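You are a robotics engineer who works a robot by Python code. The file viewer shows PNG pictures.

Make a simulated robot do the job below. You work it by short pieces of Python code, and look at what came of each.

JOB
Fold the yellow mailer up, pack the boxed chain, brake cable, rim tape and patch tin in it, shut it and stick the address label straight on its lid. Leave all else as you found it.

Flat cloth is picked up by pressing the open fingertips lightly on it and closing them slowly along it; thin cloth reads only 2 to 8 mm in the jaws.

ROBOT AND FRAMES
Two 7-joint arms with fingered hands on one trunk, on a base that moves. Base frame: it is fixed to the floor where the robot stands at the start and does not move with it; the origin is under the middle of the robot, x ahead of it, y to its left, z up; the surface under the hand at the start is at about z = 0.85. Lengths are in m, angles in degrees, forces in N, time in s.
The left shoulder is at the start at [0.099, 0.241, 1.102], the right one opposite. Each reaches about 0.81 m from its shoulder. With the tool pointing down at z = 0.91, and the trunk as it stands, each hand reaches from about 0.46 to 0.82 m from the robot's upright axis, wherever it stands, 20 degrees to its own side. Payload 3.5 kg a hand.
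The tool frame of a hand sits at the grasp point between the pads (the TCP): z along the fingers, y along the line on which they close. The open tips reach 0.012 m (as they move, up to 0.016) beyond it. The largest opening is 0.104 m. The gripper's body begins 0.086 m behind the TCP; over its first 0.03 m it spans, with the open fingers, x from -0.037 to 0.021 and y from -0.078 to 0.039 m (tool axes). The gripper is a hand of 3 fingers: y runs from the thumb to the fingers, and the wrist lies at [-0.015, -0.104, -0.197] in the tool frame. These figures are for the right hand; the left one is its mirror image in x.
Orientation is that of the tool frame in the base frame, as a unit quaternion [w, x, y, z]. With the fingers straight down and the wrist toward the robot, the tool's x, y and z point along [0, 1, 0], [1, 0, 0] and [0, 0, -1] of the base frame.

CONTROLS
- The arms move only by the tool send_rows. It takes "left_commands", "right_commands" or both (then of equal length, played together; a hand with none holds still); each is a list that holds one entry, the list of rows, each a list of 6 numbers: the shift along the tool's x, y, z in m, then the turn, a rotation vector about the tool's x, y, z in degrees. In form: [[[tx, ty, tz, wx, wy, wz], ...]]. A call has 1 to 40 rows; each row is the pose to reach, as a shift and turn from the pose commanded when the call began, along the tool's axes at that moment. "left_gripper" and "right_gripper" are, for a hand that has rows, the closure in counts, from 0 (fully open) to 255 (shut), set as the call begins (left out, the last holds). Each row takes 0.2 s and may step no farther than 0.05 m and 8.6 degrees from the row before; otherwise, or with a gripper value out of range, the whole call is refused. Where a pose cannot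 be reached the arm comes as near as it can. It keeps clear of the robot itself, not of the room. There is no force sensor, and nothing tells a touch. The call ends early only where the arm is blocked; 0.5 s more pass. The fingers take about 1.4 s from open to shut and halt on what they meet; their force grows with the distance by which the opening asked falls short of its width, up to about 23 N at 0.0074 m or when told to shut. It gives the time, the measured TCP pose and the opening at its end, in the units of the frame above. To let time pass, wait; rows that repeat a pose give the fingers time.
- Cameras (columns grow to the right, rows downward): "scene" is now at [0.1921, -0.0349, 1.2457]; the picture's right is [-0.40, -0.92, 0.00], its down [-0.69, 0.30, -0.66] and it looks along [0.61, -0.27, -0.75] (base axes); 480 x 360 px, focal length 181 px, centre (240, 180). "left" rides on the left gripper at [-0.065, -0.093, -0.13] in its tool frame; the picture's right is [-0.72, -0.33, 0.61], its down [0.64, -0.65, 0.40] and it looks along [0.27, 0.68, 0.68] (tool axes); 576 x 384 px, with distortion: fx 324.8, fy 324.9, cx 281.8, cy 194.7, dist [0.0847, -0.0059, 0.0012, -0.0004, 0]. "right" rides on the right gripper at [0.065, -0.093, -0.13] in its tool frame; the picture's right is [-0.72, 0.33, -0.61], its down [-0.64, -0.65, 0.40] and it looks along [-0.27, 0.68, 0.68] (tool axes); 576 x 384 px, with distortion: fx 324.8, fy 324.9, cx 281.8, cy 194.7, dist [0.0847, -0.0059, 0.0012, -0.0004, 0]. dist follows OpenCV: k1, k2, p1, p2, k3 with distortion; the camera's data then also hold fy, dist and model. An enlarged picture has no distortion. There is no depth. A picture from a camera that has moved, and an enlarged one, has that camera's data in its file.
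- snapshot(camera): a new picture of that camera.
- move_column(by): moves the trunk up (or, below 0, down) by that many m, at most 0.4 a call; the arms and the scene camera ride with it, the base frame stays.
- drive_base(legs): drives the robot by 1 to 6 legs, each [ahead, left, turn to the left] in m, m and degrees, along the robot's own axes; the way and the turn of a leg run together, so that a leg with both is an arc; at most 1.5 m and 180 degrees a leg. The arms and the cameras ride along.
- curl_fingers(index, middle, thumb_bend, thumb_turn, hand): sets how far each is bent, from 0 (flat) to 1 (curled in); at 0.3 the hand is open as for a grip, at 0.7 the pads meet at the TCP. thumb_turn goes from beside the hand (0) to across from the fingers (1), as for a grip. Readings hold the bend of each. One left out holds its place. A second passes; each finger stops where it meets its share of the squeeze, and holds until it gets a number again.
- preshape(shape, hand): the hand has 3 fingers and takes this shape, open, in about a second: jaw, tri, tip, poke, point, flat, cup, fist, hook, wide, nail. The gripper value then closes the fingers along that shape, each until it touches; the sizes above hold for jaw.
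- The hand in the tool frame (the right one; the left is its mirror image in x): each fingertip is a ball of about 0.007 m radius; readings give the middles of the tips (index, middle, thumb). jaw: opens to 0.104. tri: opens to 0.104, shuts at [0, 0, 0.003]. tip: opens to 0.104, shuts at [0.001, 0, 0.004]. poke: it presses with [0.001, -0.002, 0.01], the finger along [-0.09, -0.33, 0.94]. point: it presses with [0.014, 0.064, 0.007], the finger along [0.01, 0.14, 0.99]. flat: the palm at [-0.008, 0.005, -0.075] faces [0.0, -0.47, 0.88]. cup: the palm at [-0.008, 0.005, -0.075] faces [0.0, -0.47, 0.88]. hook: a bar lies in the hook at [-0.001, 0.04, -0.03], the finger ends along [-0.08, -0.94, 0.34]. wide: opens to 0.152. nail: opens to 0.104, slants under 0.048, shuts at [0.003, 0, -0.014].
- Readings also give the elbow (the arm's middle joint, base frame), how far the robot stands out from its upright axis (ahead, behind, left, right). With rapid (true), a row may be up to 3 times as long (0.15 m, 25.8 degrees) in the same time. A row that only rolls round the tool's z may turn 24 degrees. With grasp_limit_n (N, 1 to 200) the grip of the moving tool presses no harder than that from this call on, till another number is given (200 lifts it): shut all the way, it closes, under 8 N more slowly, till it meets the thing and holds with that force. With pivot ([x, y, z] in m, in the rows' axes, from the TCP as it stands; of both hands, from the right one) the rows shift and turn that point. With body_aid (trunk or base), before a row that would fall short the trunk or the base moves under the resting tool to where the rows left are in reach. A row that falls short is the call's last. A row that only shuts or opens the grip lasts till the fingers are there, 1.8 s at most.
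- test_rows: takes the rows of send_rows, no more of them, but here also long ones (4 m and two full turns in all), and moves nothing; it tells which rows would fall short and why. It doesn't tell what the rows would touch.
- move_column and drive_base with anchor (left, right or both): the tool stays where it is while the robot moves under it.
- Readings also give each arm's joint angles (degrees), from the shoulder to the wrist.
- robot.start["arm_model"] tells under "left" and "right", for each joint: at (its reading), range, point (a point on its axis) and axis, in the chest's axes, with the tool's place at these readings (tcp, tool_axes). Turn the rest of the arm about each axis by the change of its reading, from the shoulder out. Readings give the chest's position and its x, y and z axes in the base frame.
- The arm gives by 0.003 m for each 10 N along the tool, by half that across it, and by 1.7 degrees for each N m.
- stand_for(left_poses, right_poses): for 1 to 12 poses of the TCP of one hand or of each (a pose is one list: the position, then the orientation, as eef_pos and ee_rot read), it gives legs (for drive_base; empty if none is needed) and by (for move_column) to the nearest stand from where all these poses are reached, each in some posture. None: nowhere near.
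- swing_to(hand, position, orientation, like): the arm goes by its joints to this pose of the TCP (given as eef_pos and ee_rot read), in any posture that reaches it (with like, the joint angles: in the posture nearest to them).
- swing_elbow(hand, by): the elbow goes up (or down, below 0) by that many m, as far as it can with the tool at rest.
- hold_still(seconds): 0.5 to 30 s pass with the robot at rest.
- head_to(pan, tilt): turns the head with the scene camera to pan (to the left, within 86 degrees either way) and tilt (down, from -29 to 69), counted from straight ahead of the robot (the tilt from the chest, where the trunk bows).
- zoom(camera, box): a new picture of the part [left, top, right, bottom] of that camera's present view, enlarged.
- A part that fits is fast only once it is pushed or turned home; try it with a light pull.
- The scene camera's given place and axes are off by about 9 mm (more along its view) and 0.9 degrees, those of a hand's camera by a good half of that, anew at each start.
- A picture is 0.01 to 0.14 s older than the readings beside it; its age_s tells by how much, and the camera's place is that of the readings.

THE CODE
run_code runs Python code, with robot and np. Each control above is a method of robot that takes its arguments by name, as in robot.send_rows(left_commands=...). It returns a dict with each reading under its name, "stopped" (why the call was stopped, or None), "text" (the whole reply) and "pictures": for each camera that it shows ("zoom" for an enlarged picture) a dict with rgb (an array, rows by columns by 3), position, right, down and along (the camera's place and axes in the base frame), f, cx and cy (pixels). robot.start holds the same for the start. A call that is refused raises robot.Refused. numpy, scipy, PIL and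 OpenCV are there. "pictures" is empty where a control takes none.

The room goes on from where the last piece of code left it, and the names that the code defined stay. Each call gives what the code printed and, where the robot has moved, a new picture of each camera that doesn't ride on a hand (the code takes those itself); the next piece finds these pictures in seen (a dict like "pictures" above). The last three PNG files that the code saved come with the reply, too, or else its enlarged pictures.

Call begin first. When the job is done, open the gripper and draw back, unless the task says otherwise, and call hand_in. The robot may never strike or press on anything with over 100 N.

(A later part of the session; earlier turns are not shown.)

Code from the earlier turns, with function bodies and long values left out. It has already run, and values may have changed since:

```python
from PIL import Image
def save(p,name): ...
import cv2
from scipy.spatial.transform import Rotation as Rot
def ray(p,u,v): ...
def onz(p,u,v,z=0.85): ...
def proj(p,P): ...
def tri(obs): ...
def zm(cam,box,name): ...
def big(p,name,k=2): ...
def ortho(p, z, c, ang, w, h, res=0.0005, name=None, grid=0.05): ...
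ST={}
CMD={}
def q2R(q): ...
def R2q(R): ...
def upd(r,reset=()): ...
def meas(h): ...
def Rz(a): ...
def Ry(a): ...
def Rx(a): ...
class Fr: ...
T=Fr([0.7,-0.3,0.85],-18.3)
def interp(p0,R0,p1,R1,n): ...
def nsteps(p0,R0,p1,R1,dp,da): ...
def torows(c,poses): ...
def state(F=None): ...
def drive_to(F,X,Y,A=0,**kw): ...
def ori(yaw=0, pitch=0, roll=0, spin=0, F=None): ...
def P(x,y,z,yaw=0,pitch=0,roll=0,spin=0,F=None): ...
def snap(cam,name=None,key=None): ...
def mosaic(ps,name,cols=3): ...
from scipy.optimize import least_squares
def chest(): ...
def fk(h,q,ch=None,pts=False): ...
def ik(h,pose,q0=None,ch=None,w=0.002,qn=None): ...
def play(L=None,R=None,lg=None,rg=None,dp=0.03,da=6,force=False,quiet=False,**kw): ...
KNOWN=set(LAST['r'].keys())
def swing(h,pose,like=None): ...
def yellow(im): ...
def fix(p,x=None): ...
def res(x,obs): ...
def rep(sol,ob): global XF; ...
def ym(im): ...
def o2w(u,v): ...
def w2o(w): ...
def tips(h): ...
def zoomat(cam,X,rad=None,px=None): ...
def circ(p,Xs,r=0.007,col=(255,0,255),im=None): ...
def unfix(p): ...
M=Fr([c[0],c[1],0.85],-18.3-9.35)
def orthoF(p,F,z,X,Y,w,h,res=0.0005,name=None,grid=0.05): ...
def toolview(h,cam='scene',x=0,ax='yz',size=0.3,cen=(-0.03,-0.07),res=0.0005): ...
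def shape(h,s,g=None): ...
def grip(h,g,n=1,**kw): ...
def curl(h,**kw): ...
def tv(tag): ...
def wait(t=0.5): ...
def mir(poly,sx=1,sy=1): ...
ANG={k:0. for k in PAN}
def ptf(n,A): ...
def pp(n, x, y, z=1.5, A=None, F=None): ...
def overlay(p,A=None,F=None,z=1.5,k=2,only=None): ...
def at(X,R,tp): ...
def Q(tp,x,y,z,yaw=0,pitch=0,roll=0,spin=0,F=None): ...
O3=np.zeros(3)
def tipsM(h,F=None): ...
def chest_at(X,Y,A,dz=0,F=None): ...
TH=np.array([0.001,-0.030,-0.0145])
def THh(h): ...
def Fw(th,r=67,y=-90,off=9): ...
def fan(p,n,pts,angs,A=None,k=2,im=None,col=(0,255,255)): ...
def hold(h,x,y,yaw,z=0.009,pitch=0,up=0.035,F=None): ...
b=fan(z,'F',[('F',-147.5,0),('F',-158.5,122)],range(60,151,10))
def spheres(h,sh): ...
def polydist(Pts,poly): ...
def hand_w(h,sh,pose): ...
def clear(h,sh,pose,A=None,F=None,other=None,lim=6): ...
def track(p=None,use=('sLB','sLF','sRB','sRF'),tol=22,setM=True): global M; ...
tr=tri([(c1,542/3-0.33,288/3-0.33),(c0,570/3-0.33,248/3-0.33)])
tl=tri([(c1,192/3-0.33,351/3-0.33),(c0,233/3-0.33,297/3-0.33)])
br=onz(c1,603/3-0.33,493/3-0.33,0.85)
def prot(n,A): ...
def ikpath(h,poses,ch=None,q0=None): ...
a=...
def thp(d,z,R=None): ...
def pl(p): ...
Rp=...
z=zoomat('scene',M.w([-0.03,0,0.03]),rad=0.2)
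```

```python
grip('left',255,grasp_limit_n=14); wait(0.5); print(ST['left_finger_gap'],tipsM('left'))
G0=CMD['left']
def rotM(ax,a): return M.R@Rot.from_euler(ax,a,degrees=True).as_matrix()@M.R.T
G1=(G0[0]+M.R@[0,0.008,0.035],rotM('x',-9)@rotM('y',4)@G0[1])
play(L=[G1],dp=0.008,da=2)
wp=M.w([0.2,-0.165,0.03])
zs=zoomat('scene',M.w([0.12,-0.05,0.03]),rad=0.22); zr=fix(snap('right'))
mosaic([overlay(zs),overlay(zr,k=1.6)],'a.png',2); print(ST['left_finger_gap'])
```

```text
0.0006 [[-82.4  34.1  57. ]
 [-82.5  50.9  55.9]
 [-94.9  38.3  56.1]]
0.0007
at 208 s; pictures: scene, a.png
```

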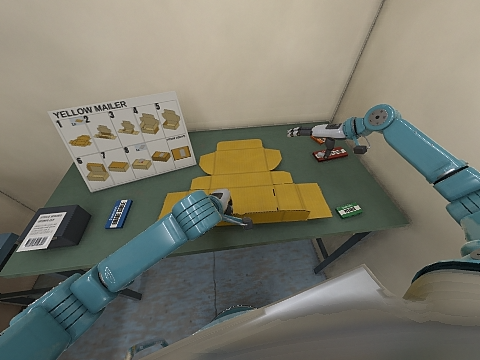

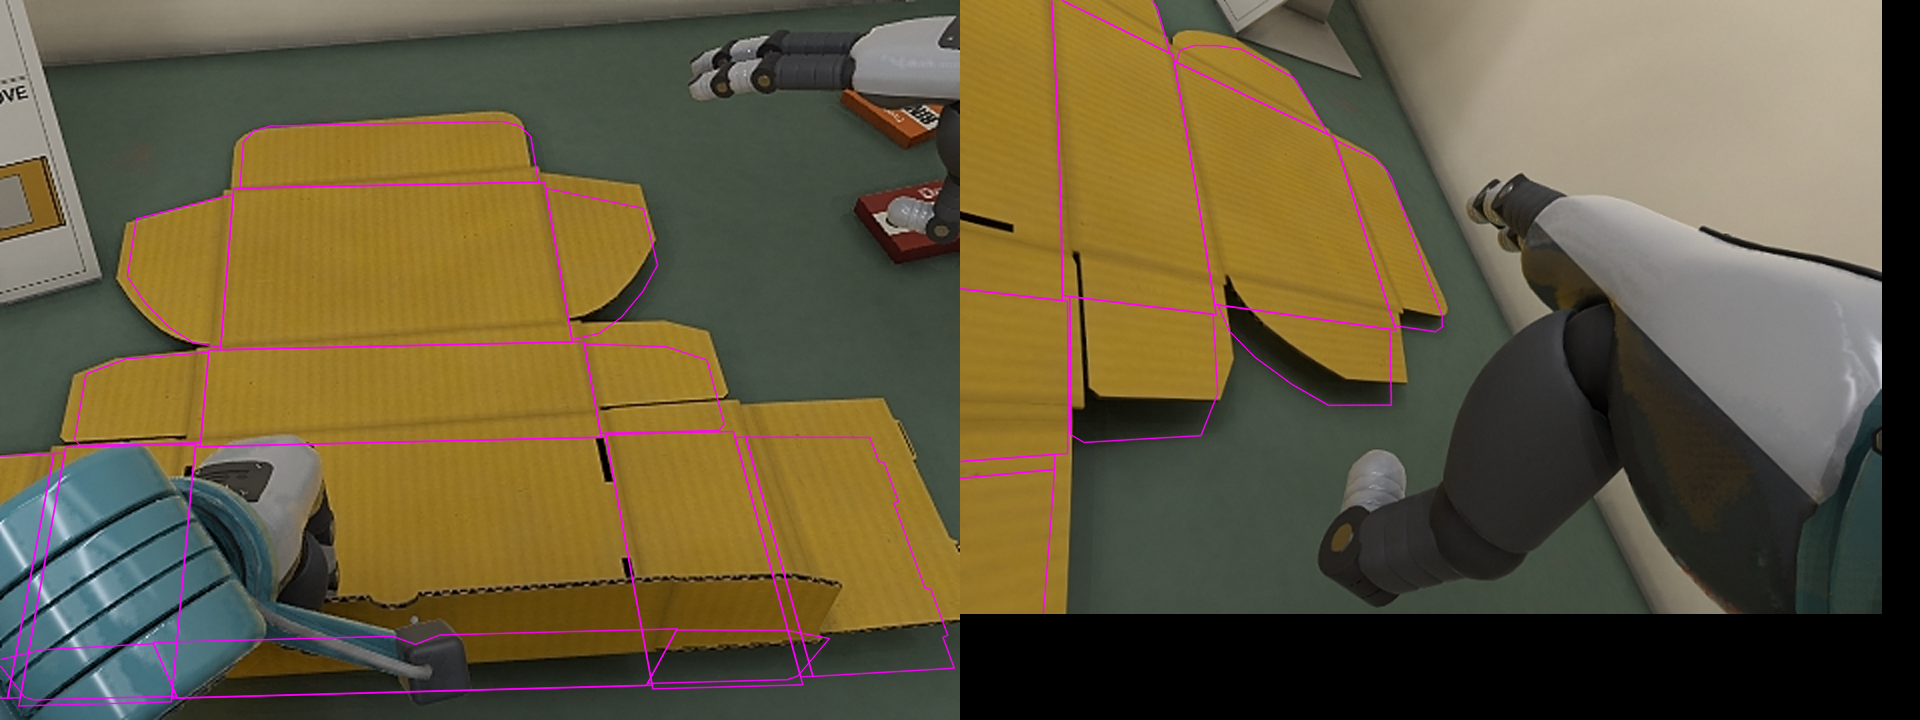

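```python
def px(p,u,v,k): return (p,(u+0.5)/k-0.5,(v+0.5)/k-0.5)
def T3(*obs):
    X,e=tri(obs); print((M.l(X)*1000).round(1),np.round(np.array(e)*1000,1)); return X
w1=T3(px(zs,655,240,2),px(zr,386,378,1.6))
w2=T3(px(zs,641,185,2),px(zr,446,382,1.6))
e1=T3(px(zs,709,331,2),px(zr,260,398,1.6))
l1=T3(px(zs,538,167,2),px(zr,441,308,1.6))
```

```text
[ 225.  -175.9   27.9] [0.1 0.1]
[ 281.4 -176.1   26.8] [0.3 0.3]
[ 136.4 -192.8   34. ] [0. 0.]
[ 307.9 -106.9   22.6] [0.4 0.4]
at 208 s; pictures: none, as the robot has not moved
```

```python
Rr=ori(60,13,F=M)
def tq(x,y,z,R=None): return at(M.w([x,y,z]),Rr if R is None else R,TH)
play(R=[tq(0.2,-0.215,0.10)]); play(R=[tq(0.203,-0.2,0.0135)],dp=0.02)
play(R=[tq(0.220,-0.166,0.0135)],dp=0.008); print(tipsM('right'))
a=fix(snap('right'))
play(L=[(G0[0]+[0,0,0.001],G0[1])],R=[tq(0.2195,-0.169,0.022)],dp=0.005,da=1.5)
grip('left',150); 
b=fix(snap('right')); zs=zoomat('scene',M.w([0.12,-0.05,0.03]),rad=0.22)
mosaic([a,b],'r.png',2); Image.fromarray(overlay(zs)).save('a.png')
```

```text
Traceback (most recent call last):
  File "code46", line 5, in <module>
    play(R=[tq(0.220,-0.166,0.0135)],dp=0.008); print(tipsM('right'))
    ~~~~^^^^^^^^^^^^^^^^^^^^^^^^^^^^^^^^^^^^^^
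  File "code12", line 45, in play
    if bad: raise RuntimeError('would fall short (chunk %d of %d rows): %s'%(a,N,bad))
            ^^^^^^^^^^^^^^^^^^^^^^^^^^^^^^^^^^^^^^^^^^^^^^^^^^^^^^^^^^^^^^^^^^^^^^^^^^
RuntimeError: would fall short (chunk 0 of 5 rows): [('right hand would fall short', 'row 2, 3, 4, 5 (row 2: the arm is stretched; short by 0.007 m and 0.0 degrees; the last pose is in reach with the trunk moved by -0.1 m; with body_aid the robot looks for a place from which the rows are in reach)')]
at 211 s; pictures: scene
```

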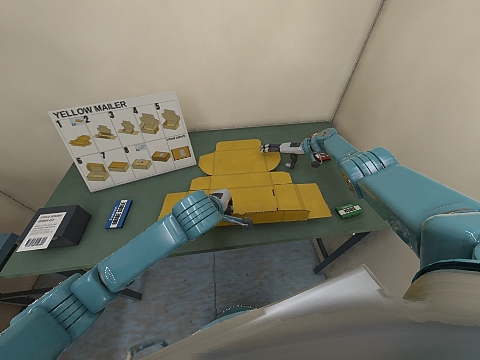

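```python
keep=dict(CMD)
r=upd(robot.move_column(by=-0.05,anchor='both'),('left','right')); state()
print([(k,v) for k,v in r.items() if k not in KNOWN])
print((meas('left')[0]-keep['left'][0])*1000,(meas('right')[0]-keep['right'][0])*1000)
play(R=[tq(0.220,-0.166,0.0135)],dp=0.008); print(tipsM('right'))
a=fix(snap('right'))
play(L=[(G0[0]+[0,0,0.001],G0[1])],R=[tq(0.2195,-0.169,0.022)],dp=0.005,da=1.5)
grip('left',150); 
b=fix(snap('right')); zs=zoomat('scene',M.w([0.12,-0.05,0.03]),rad=0.22)
mosaic([a,b],'r.png',2); Image.fromarray(overlay(zs)).save('a.png')
```

```text
t 212.8 base [-0.5679 -0.0274] 10.5 chest [-0.5304 -0.0209  0.3812]
left [-0.1837 -0.0406  0.0953] y [ 0.99 -0.12 -0.02] z [-0.04 -0.15 -0.99] gap 0.0 jaw q [47.5, 4.1, -65.6, 116.6, 16.0, -99.6, 62.3] elb [-0.35  0.26  0.16]
right [ 0.0955 -0.2956  0.0057] y [0.58 0.78 0.23] z [ 0.14  0.18 -0.97] gap 0.1115 fingers q [47.9, 38.0, -20.9, 47.5, 87.6, -61.1, -68.5] elb [-0.26 -0.4   0.21]
[]
[-1.1056  1.0716  0.3   ] [ 0.965   1.165  -0.4202]
[[ 269.4  -57.1   53.1]
 [ 294.9  -59.6   50.2]
 [ 218.3 -166.9   14.1]]
at 218 s; pictures: scene, r.png, a.png
```

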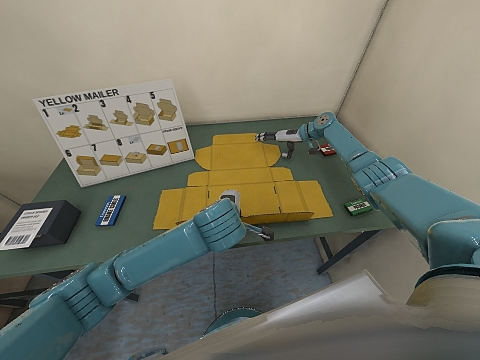

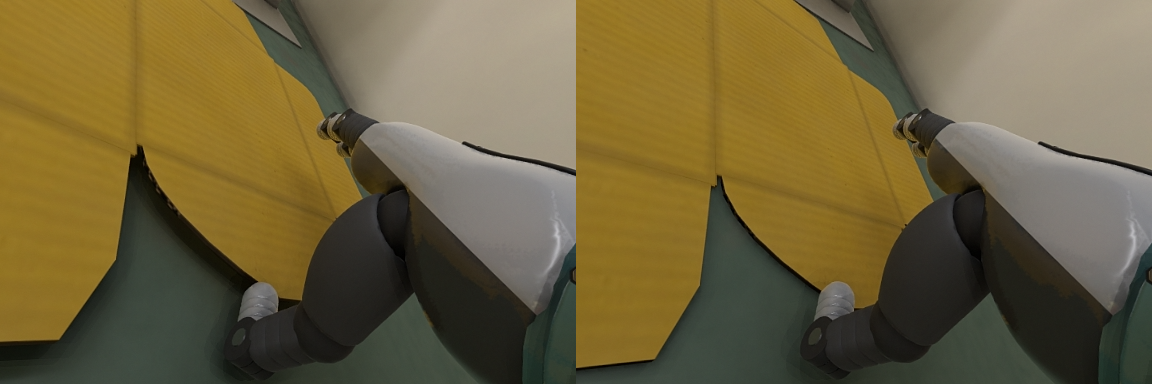

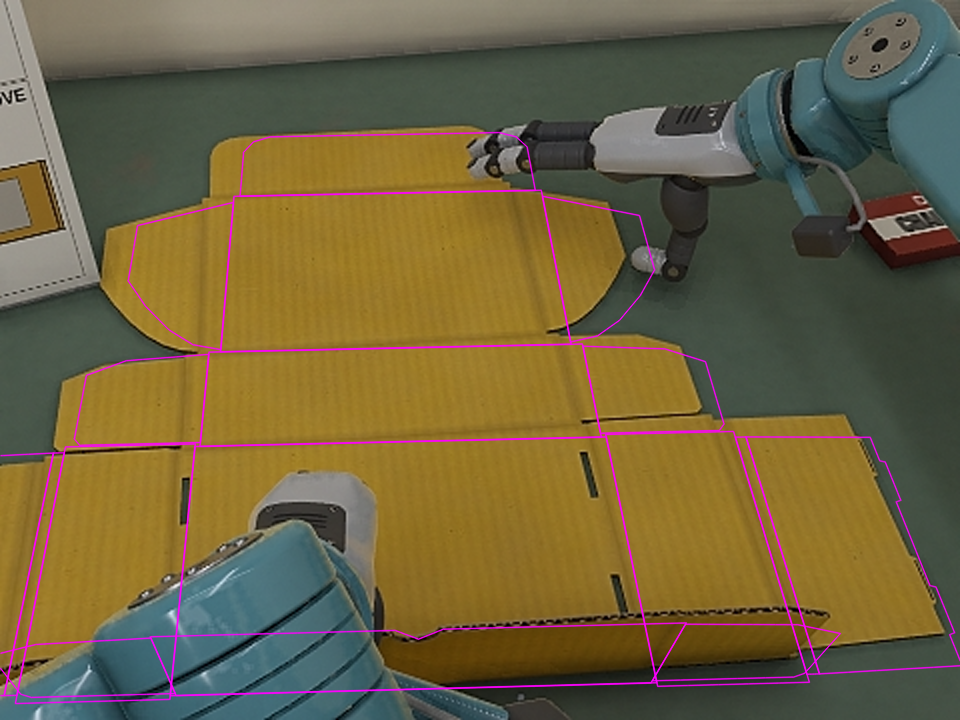

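```python
play(R=[tq(0.2,-0.225,0.03)]); play(R=[tq(0.17,-0.26,0.11)])
M0=M
p=track(use=('sLB','sRB','sRF'),tol=25)
s_=fix(snap('scene'))
z=zoomat('scene',br,rad=0.08); print(proj(z,br),proj(s_,[tr[0],tl[0]]))
mosaic([circ(z,[br],r=0.003),circ(s_,[tr[0],tl[0],br])],'a.png',2)
print(tipsM('left'))
```

```text
sLB [ 39.4 127.2] sRB [  51.6 -110. ] shift [2.3 6.4] turn 2.94
[[239.9339 179.7976]] [[170.7774  78.0026]
 [ 33.3347  98.5301]]
[[ -56.4   32.5   59.9]
 [ -55.1   49.9   58.7]
 [-113.8   43.3   56. ]]
at 220 s; pictures: scene, a.png
```

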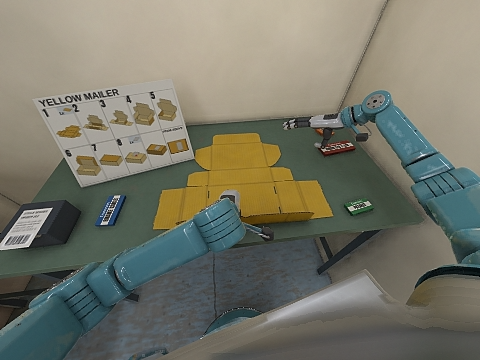

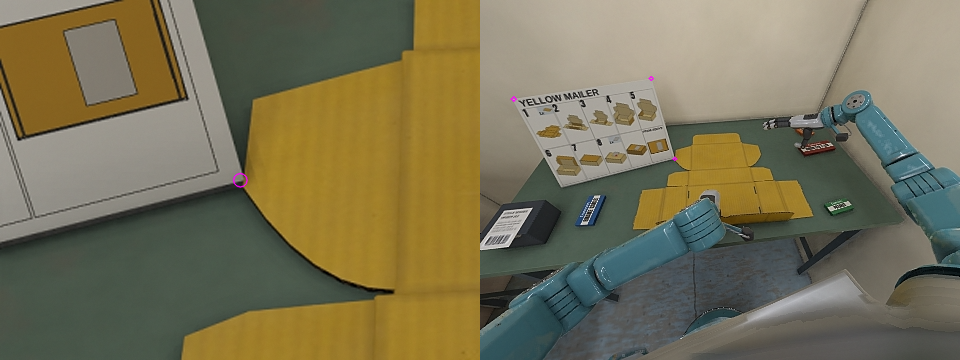

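```python
play(L=[Q(O3,-0.085,0.04,0.06,0,3)],dp=0.01)
grip('left',255,grasp_limit_n=200); wait(0.5)
M=Fr(M0.w([0,-0.008,0]),M0.a-2)
G0=Q(O3,-0.085,0.04,0.06,0,3)
play(L=[(G0[0]+[0,0,0.002],G0[1])],dp=0.004,da=1)
p=track(use=('sLB','sRB','sRF'),tol=25)
play(R=[tq(0.19,-0.235,0.09)])
G0=CMD['left']
G1=(G0[0]+M.R@[0,0.004,0.04],rotM('x',-12)@rotM('y',4)@G0[1])
play(L=[G1],dp=0.008,da=2); wait(1)
zs=zoomat('scene',M.w([0.12,-0.05,0.03]),rad=0.22); zr=fix(snap('right'))
mosaic([overlay(zs),overlay(zr,k=1.6)],'a.png',2); print(ST['left_finger_gap'])
```

```text
sLB [ 36.9 131.1] sRB [  60.4 -105.6] shift [5.7 8.5] turn 5.68
right err(T) mm [-1.  -1.1  2.8] deg 0.3
0.0004
at 228 s; pictures: scene, a.png
```

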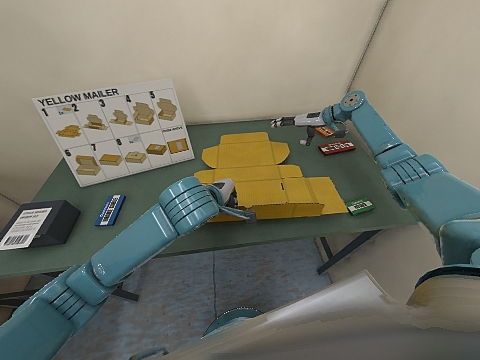

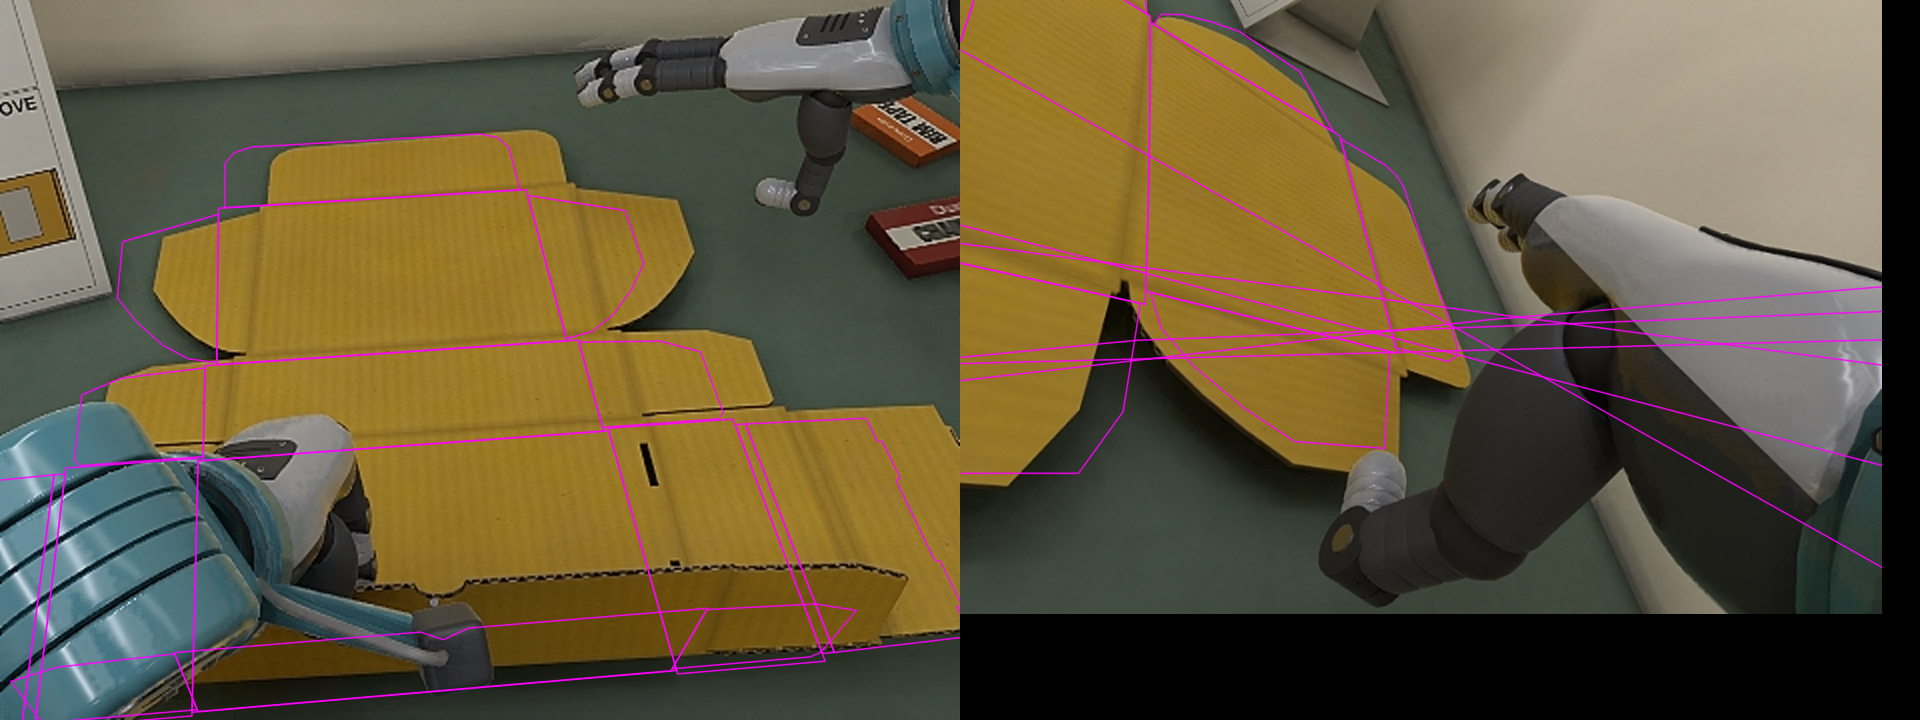

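```python
w1=T3(px(zs,694,251,2),px(zr,331,463,1.6))
e1=T3(px(zs,751,340,2),px(zr,48,485,1.6))
e2=T3(px(zs,706,330,2),px(zr,119,409,1.6))
l1=T3(px(zs,574,183,2),px(zr,446,375,1.6))
```

```text
[ 204.4 -206.1   31. ] [0.2 0.2]
[ 116.3 -216.4   35.9] [0.3 0.3]
[ 129.9 -192.5   33.4] [0.4 0.4]
[ 297.5 -144.8   20.3] [0.3 0.3]
at 228 s; pictures: none, as the robot has not moved
```

```python
Rr=ori(55,9,F=M)
E=np.array([0.194,-0.1986,0]); nrm=np.array([0.58,0.81,0])
play(R=[thp(0.022,0.07),thp(0.022,0.0115)],dp=0.02)
zs=zoomat('scene',w1,rad=0.08); zr=fix(snap('right')); print(tipsM('right'))
mosaic([cv2.resize(circ(zs,[w1,e2],r=0.002),None,fx=2,fy=2),cv2.resize(circ(zr,[w1,e2],r=0.002),None,fx=1.6,fy=1.6)],'a.png',2)
```

```text
right err(T) mm [-1.4 -1.9  2.1] deg 0.5
[[ 240.8 -110.9   44.4]
 [ 266.  -115.6   40.9]
 [ 179.7 -218.2   13.8]]
at 230 s; pictures: scene, a.png
```

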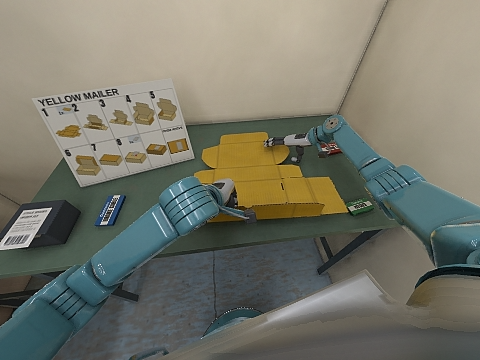

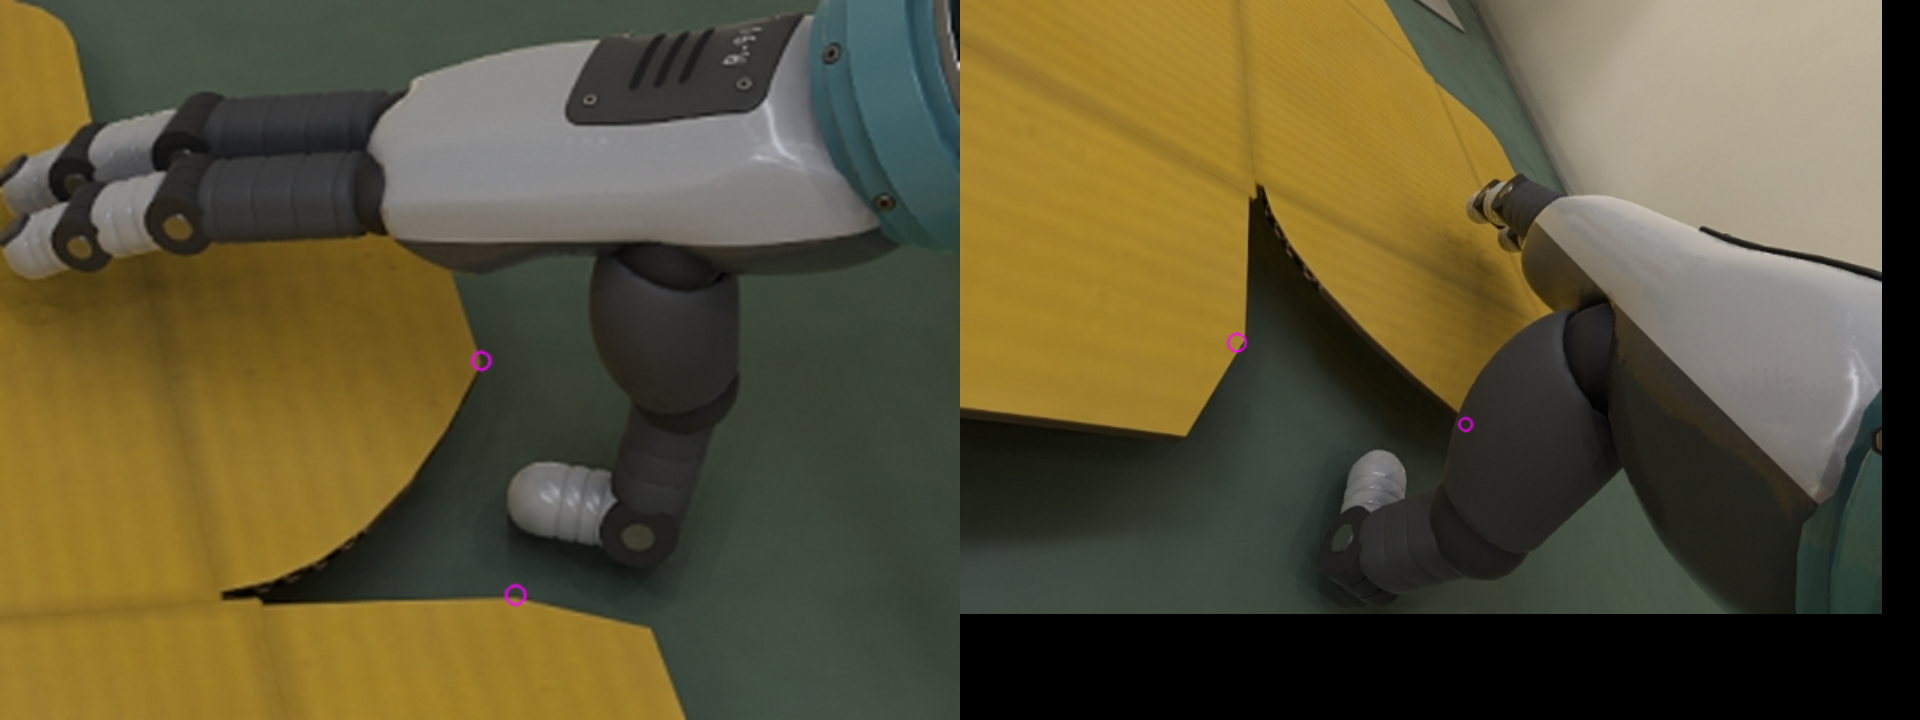

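```python
play(R=[thp(-0.011,0.011,ori(55,12,F=M))],dp=0.008)
zs=zoomat('scene',w1,rad=0.08); zr=fix(snap('right')); print(tipsM('right'))
mosaic([cv2.resize(circ(zs,[w1,e2],r=0.002),None,fx=2,fy=2),cv2.resize(circ(zr,[w1,e2],r=0.002),None,fx=1.6,fy=1.6)],'a.png',2)
```

```text
[[ 260.9  -84.5   48. ]
 [ 286.1  -89.3   45. ]
 [ 200.  -190.1   11.6]]
at 231 s; pictures: scene, a.png
```

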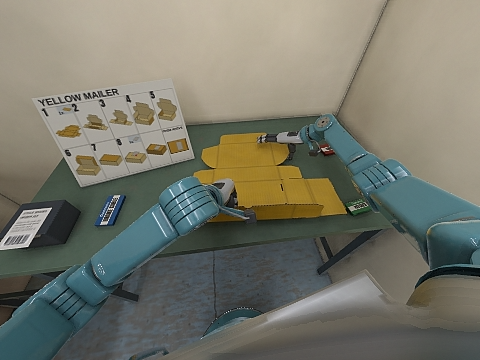

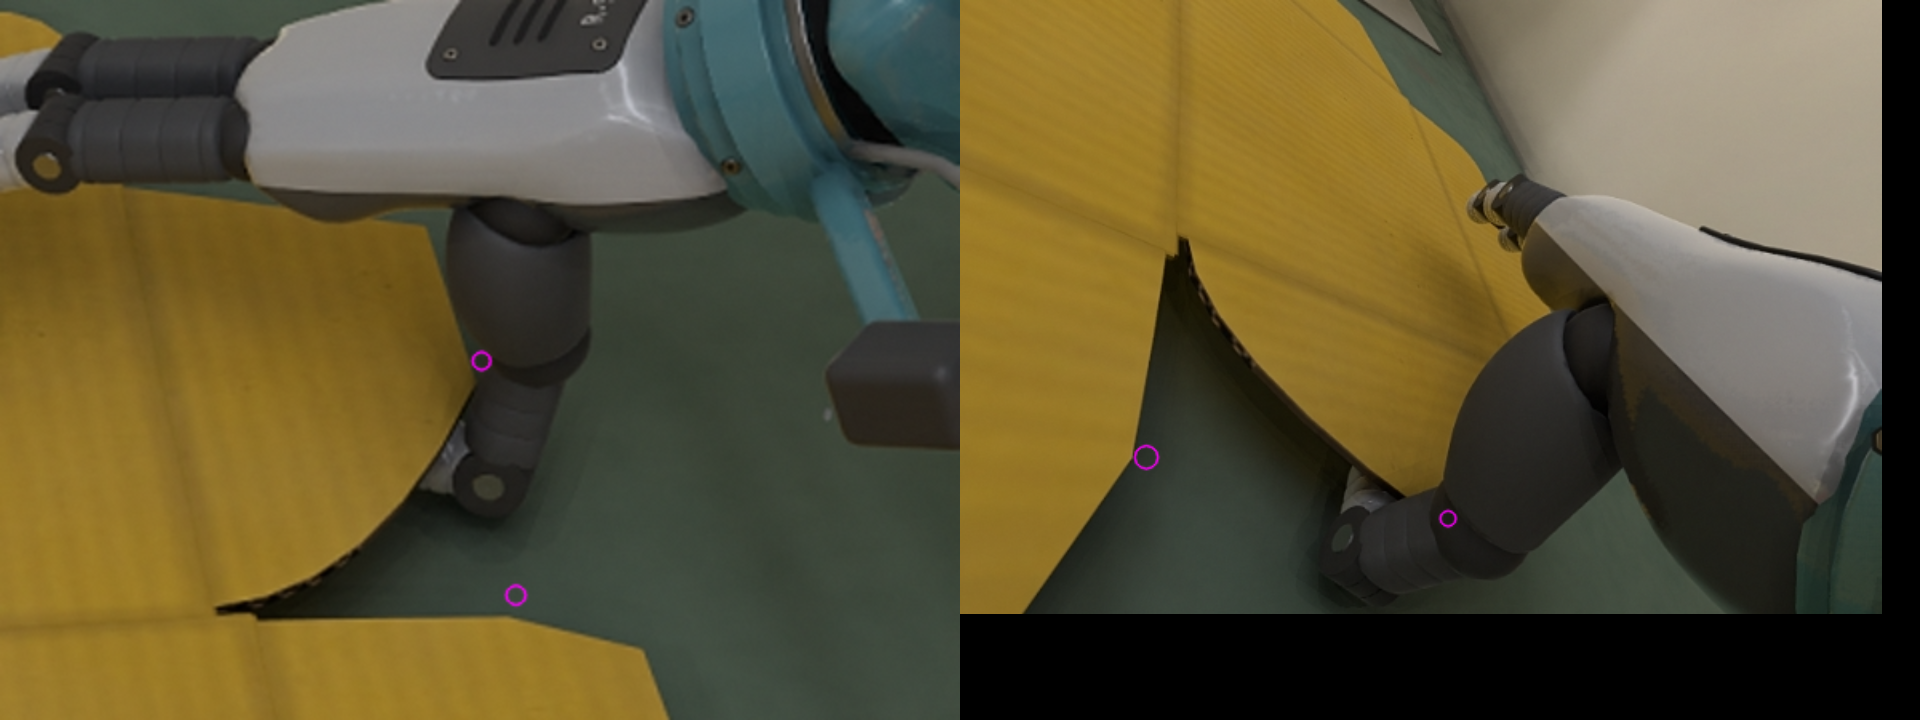

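```python
Rr=ori(55,13,F=M)
Gm=interp(*G1,*G0,2)[0]
play(L=[Gm],R=[thp(-0.011,0.018)],dp=0.005,da=1.5)
a=fix(snap('right'))
play(L=[G0],dp=0.005,da=1.5)
b=fix(snap('right')); zs=zoomat('scene',M.w([0.12,-0.05,0.03]),rad=0.22)
mosaic([a,b],'r.png',2); Image.fromarray(overlay(zs)).save('a.png')
```

```text
at 234 s; pictures: scene, r.png, a.png
```

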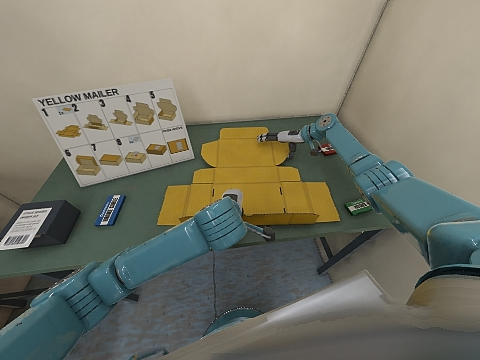

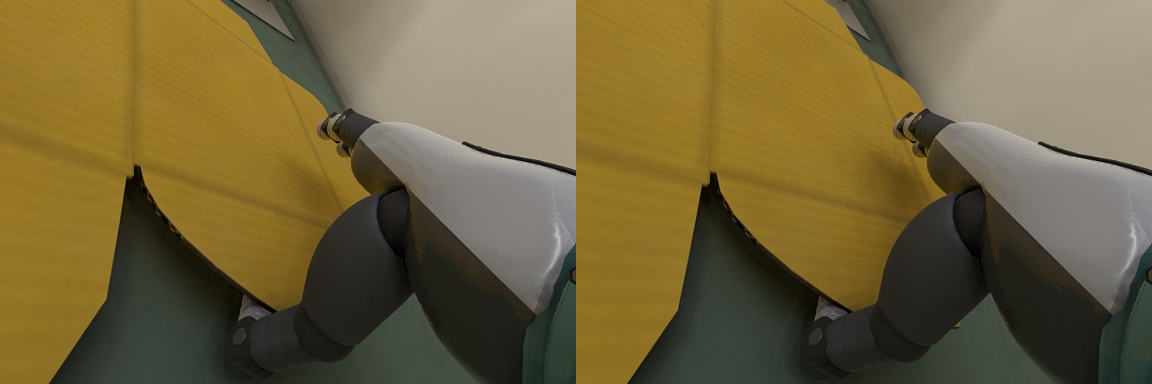

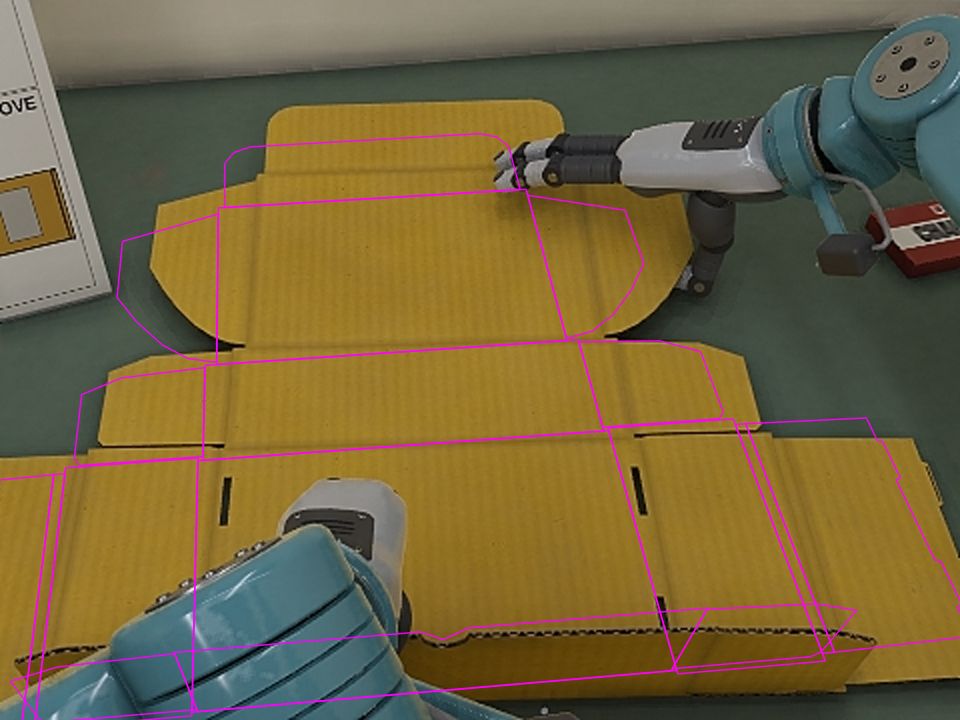

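```python
grip('left',150); wait(0.5)
p_,R_=CMD['left']; play(L=[(p_+[0,0,0.06],R_)])
p=track(use=('sLB','sRB'),tol=35)
play(L=[Q(O3,0.0,0.03,0.12,-40),Q(O3,0.04,0.02,0.06,-72)],lg=60)
hold('left',0.04,0.02,-72,z=0.008)
p=track(use=('sLB','sLF','sRB','sRF'),tol=20)
print(tipsM('right'))
b=fix(snap('right')); zs=zoomat('scene',M.w([0.12,-0.05,0.03]),rad=0.22)
mosaic([overlay(zs,{'B':10}),b],'a.png',2)
```

```text
sRB [  33.6 -132.6] too few slots
left hold tips [[50.9, -27.5, 10.4], [66.8, -20.7, 11.8], [27.1, 64.5, 11.5]] dz 6.6
sRB [  26.6 -129.2] too few slots
[[ 260.3  -85.1   57.7]
 [ 285.6  -89.9   54.9]
 [ 199.7 -190.1   19. ]]
at 242 s; pictures: scene, a.png
```

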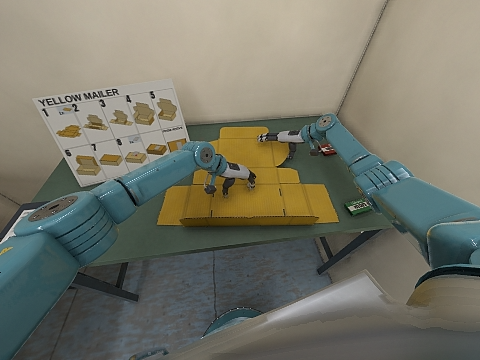

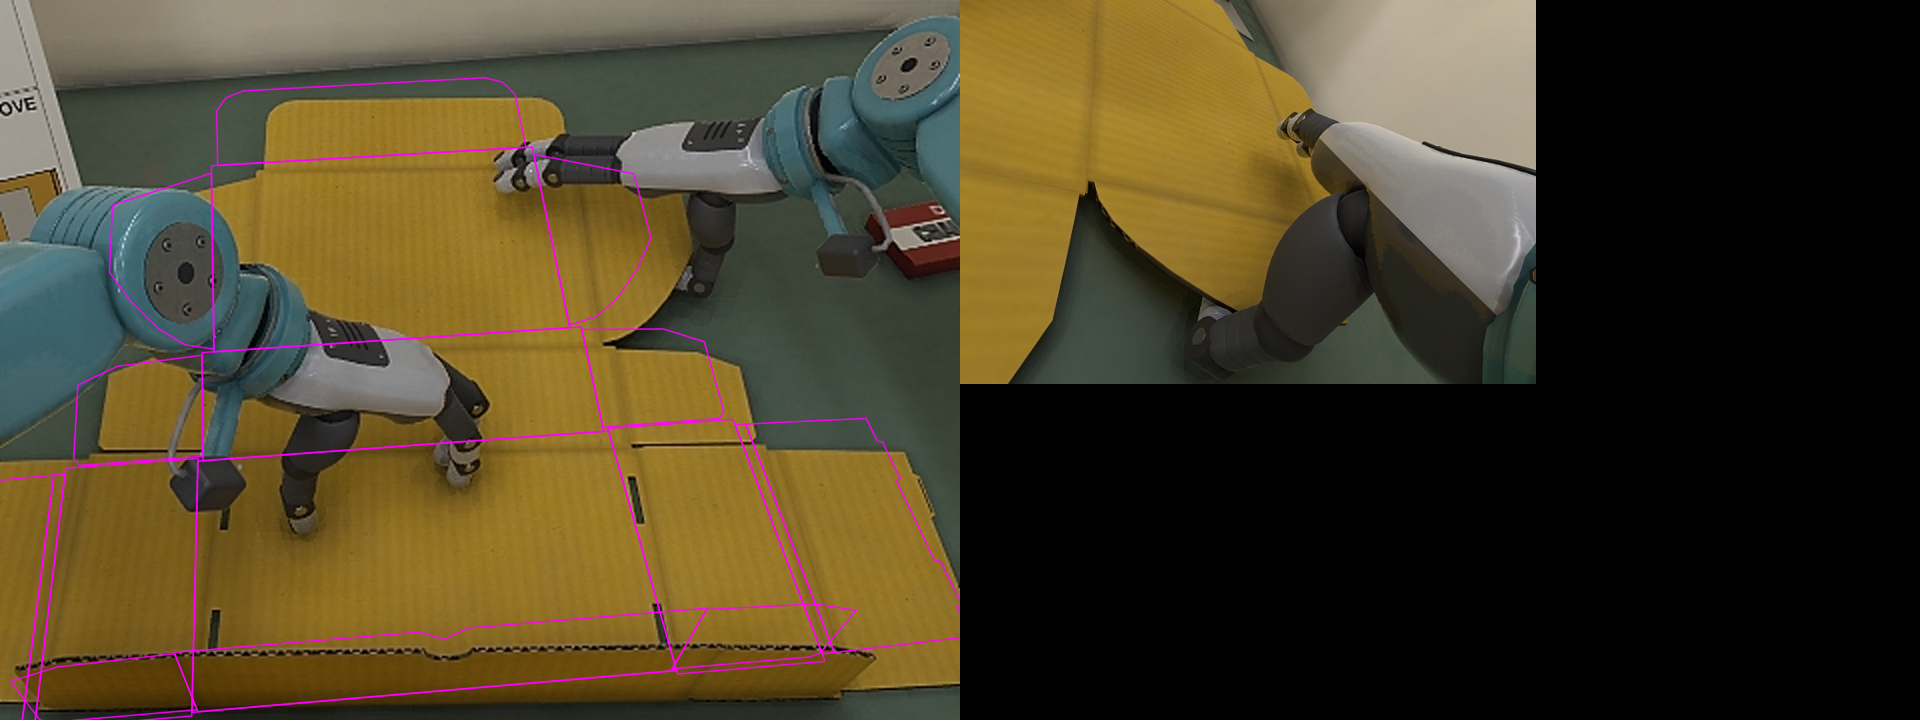

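```python
def fit(obs,angs=(),pose=True,setit=True):
    # obs: (pic,u,v,k,panel,x,y[,z])
    global M
    def mk(x): return (Fr(M.w([x[0]/1e3,x[1]/1e3,0]),M.a+x[2]) if pose else M),dict(zip(angs,x[3:]))
    def f(x):
        F,A=mk(x); r=[]
        for o in obs:
            p,u,v=px(*o[:4]); r+=list(proj(p,pp(o[4],o[5],o[6],o[7] if len(o)>7 else 3,A,F))[0]-[u,v])
        return np.r_[r,x[:3]*1e-3,(x[3:]-x0[3:])*1e-3]
    x0=np.r_[0,0,0,[ANG[a] for a in angs]]; s=least_squares(f,x0,loss='soft_l1',diff_step=None)
    F,A=mk(s.x); print('dpose',s.x[:3].round(1),{k:round(float(v),1) for k,v in A.items()},'res',np.linalg.norm(f(s.x)[:2*len(obs)].reshape(-1,2),axis=1).round(1))
    if setit: M=F; ANG.update({k:float(v) for k,v in A.items()})
fit([(zs,636,500,2,'base',43.2,-118.9),(zs,216,611,2,'base',-26.6,118.9),(zs,656,604,2,'base',-26.6,-118.9),(zs,633,446,2,'base',83,-122.5),(zs,905,452,2,'iR',76,-285.5),(zs,257,172,2,'lid',317,114.5),(zs,605,343,2,'lid',160,-114.5),(zs,447,660,2,'F',-147.5,0,1.5)],('B','lid','F'))
print(tipsM('right'),tipsM('left'))
Image.fromarray(overlay(zs)).save('a.png')
```

```text
dpose [-7.  -7.7 -4.4] {'B': 8.2, 'lid': -1.4, 'F': 80.7} res [0.3 0.1 0.5 0.5 0.1 0.4 0.5 0. ]
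[[ 272.5  -56.7   57.7]
 [ 298.1  -59.5   54.9]
 [ 220.2 -166.    19. ]] [[ 59.3 -15.3  10.4]
 [ 74.6  -7.3  11.8]
 [ 28.5  74.6  11.5]]
at 242 s; pictures: a.png
```

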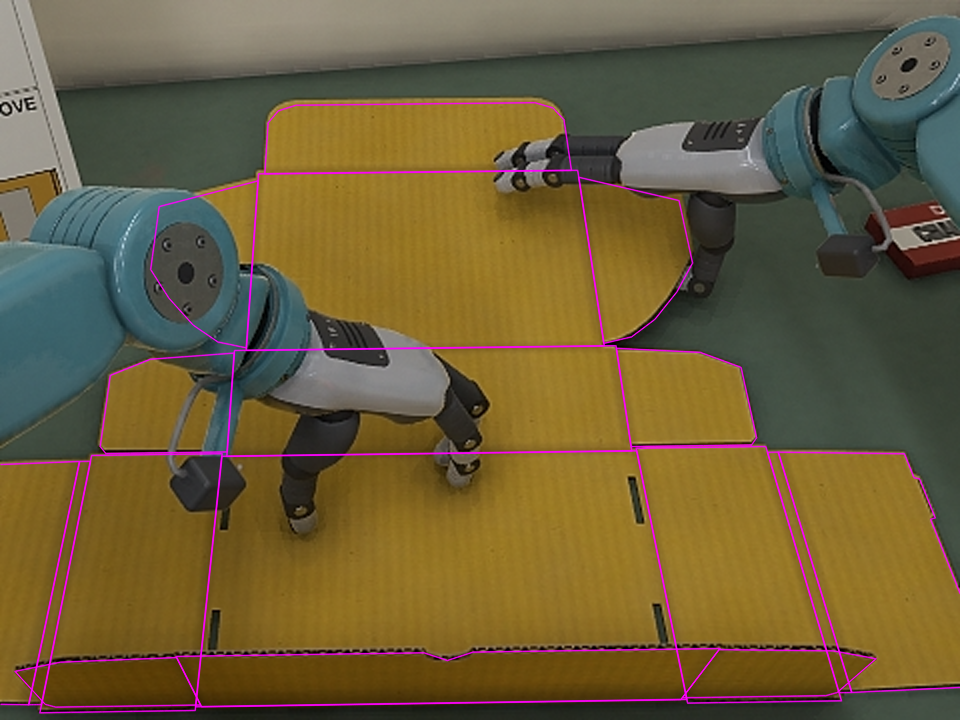

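```python
hold('left',0.035,0.035,-85,z=0.008)
def Ab(t): 
    e=np.interp(t,[8,25,85],[0,8,13]); return {'B':t,'lid':e,'wR':e+4}
def bp(t):
    A=Ab(t); return at(pp('wR',220,-166.5,-7,A),rotM('y',-(t+A['lid']-8)*0.95)@ori(60,14,F=M),TH)
for t in (8,20,35,50,65,75):
    print(t,(M.l(bp(t)[0]+bp(t)[1]@TH)*1000).round(),clear('right','th',bp(t),Ab(t),other=(60,CMD['left'])),[c for c in clear('left',60,CMD['left'],Ab(t)) if c[2] not in('base','table')])
print(ikpath('right',[bp(t) for t in (8,20,35,50,65,75)],q0=ST['right_joint angles']))
```

```text
left hold tips [[35.2, -14.3, 9.1], [51.9, -11.5, 11.1], [33.0, 82.4, 9.9]] dz 5.3
8 [ 219. -167.   16.] [(-0.6, 'thumb3', 'wR'), (2.9, 'thumb2', 'wR')] []
20 [ 209. -167.   55.] [(-0.3, 'thumb3', 'wR'), (3.7, 'thumb2', 'wR')] []
35 [ 187. -167.   91.] [(-0.3, 'thumb3', 'wR'), (4.1, 'thumb2', 'wR')] []
50 [ 158. -167.  116.] [(-0.3, 'thumb3', 'wR'), (4.2, 'thumb2', 'wR')] []
65 [ 123. -167.  133.] [(-0.3, 'thumb3', 'wR'), (4.3, 'thumb2', 'wR')] []
75 [  98. -167.  138.] [(-0.3, 'thumb3', 'wR'), (4.3, 'thumb2', 'wR')] []
(['0/42', '0/60', '0/53', '0/41', '0/34', '0/30'], array([  -1.,    7.,   27.,  112.,  101.,  -47., -136.]))
at 245 s; pictures: scene
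```

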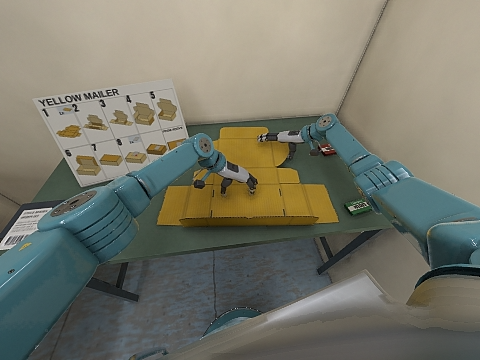

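```python
play(R=[bp(t) for t in range(10,46,3)],dp=0.012,da=4)
b=fix(snap('right')); zs=zoomat('scene',M.w([0.1,-0.03,0.08]),rad=0.24)
mosaic([overlay(zs,Ab(43)),b],'a.png',2); state()
```

```text
t 249.1 base [-0.5679 -0.0274] 10.5 chest [-0.5315 -0.0203  0.3774]
left [-0.0624 -0.0792  0.0147] y [-0.05 -1.    0.01] z [-0.   -0.01 -1.  ] gap 0.0784 jaw q [73.9, -13.9, -80.7, 33.2, 101.0, -61.3, -68.2] elb [-0.27  0.17  0.27]
right [ 0.0668 -0.2717  0.1127] y [0.31 0.81 0.51] z [ 0.76  0.11 -0.64] gap 0.1124 fingers q [12.7, 45.5, -3.6, 97.9, 85.6, -27.0, -76.1] elb [-0.38 -0.46  0.17]
at 249 s; pictures: scene, a.png
```

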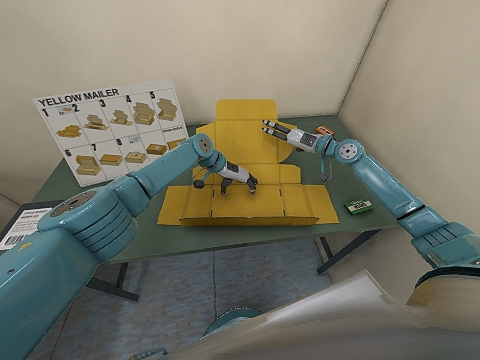

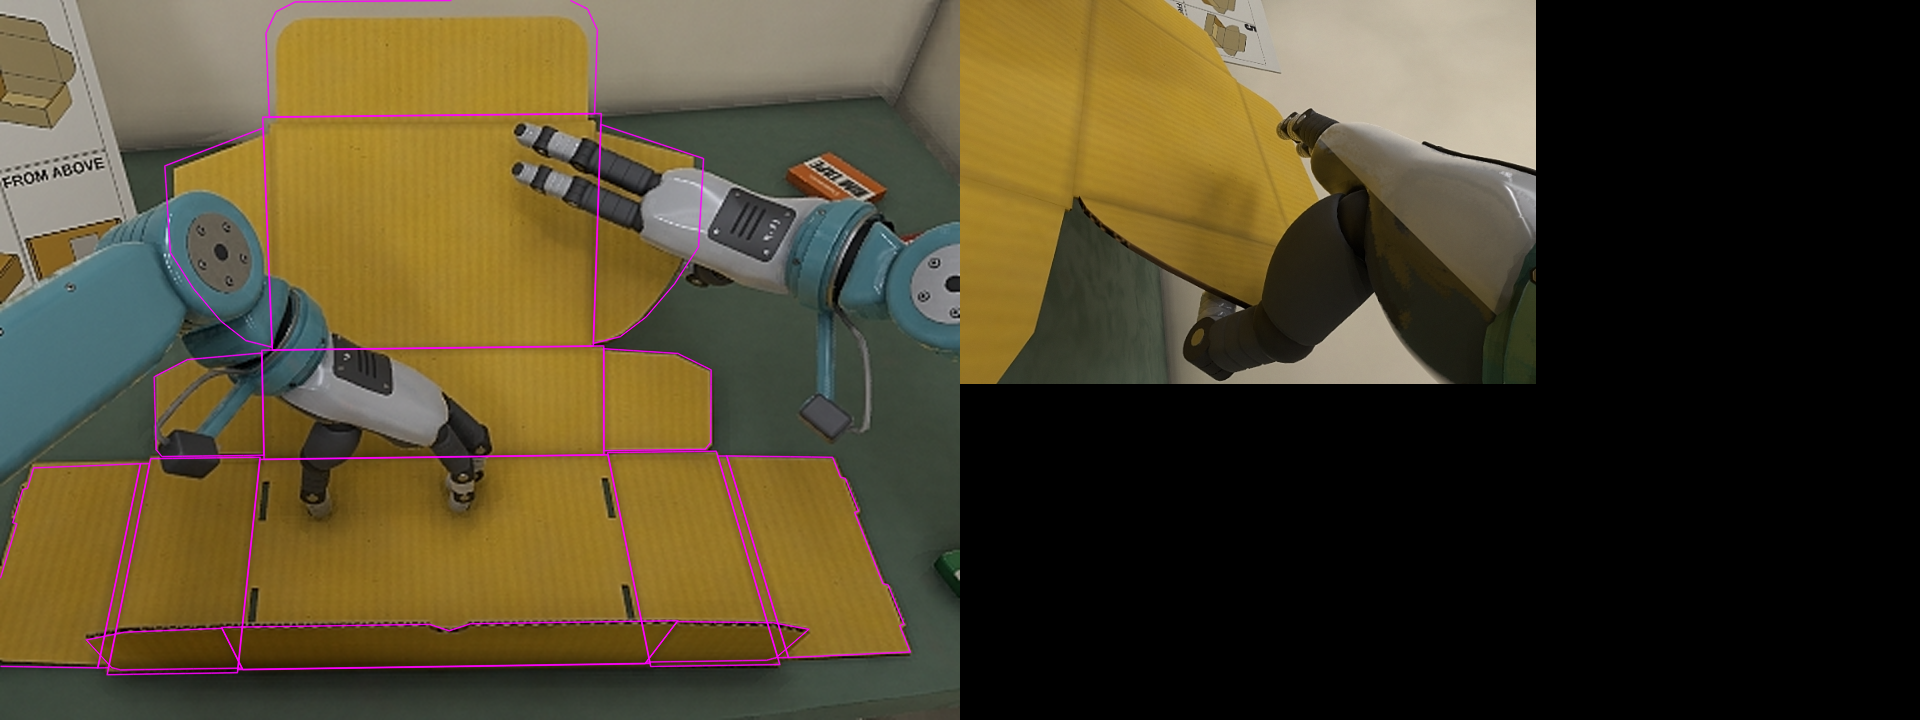

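```python
def about(pose,c,Rw): return (c+Rw@(pose[0]-c),Rw@pose[1])
cL=tips('left')[[0,2]].mean(0); cL[2]=0.85+0.005
HL2=about(CMD['left'],cL,rotM('y',-16))
def Ab(t): 
    e=np.interp(t,[8,25,85],[0,4,8]); return {'B':t,'lid':e,'wR':e+6}
def bp(t):
    A=Ab(t); lag=np.interp(t,[45,70,90],[0,2,10])
    return at(pp('wR',220,-166.5,-7,A),rotM('y',-(t+A['lid']-8)*0.97+lag)@ori(60,14+lag*0.5,F=M),TH)
for t in (47,60,70,80,86,92):
    print(t,(M.l(bp(t)[0]+bp(t)[1]@TH)*1000).round(),clear('right','th',bp(t),Ab(t),other=(60,HL2)),[c for c in clear('left',60,HL2,Ab(t),lim=15) if c[2] not in('base','table')])
print(ikpath('right',[bp(t) for t in (47,60,70,80,86,92)],q0=ST['right_joint angles']))
for t in (80,92):
    q=ik('right',bp(t))[0]; print(T.l(fk('right',q,pts=True)[2][[3,5]]))
```

```text
47 [ 170. -167.  108.] [(-0.3, 'thumb3', 'wR'), (4.0, 'thumb2', 'wR')] []
60 [ 142. -167.  126.] [(-0.3, 'thumb3', 'wR'), (4.0, 'thumb2', 'wR')] []
70 [ 118. -167.  135.] [(-0.3, 'thumb3', 'wR'), (4.1, 'thumb2', 'wR')] []
80 [  93. -167.  139.] [(-0.3, 'thumb3', 'wR'), (4.1, 'thumb2', 'wR')] []
86 [  78. -167.  140.] [(-0.3, 'thumb3', 'wR'), (4.1, 'thumb2', 'wR')] []
92 [  63. -167.  139.] [(-0.3, 'thumb3', 'wR'), (4.0, 'thumb2', 'wR')] [(11.1, 'wrist', 'wL')]
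(['0/45', '0/37', '0/33', '0/31', '0/28', '0/24'], array([  -3.,    1.,   33.,  112.,  108.,  -59., -146.]))
[[-0.4736 -0.3151  0.0787]
 [-0.2086 -0.3787  0.1428]]
[[-0.4913 -0.2789  0.0743]
 [-0.2336 -0.3799  0.1165]]
at 249 s; pictures: none, as the robot has not moved
```

```python
H1=CMD['left']
play(L=[about(H1,cL,rotM('y',-a)) for a in (4,8,12,16)],quiet=True); print(tipsM('left'))
play(R=[bp(t) for t in range(46,71,3)],dp=0.012,da=4)
a=fix(snap('right'))
play(R=[bp(t) for t in range(73,89,3)],dp=0.012,da=4)
b=fix(snap('right')); zs=zoomat('scene',M.w([0.06,-0.03,0.1]),rad=0.24)
mosaic([a,b],'r.png',2);Image.fromarray(overlay(zs,Ab(88))).save('a.png'); state()
```

```text
[[33.2 -7.3 10.6]
 [50.  -9.8 14.8]
 [32.4 76.9 10.9]]
right err(T) mm [-2.2 -1.4  2. ] deg 0.4
t 254.5 base [-0.5679 -0.0274] 10.5 chest [-0.532  -0.0204  0.3771]
left [-0.0641 -0.0799  0.0149] y [-0.05 -1.    0.02] z [ 0.28 -0.03 -0.96] gap 0.0783 jaw q [73.9, -0.2, -89.7, 64.4, 86.2, -42.5, -50.7] elb [-0.28  0.24  0.26]
right [-0.0429 -0.2561  0.1562] y [-0.08  0.84  0.54] z [ 0.99  0.14 -0.07] gap 0.1123 fingers q [-8.9, 15.1, 23.1, 112.7, 118.4, -43.3, -147.6] elb [-0.5  -0.35  0.09]
at 254 s; pictures: scene, r.png, a.png
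```

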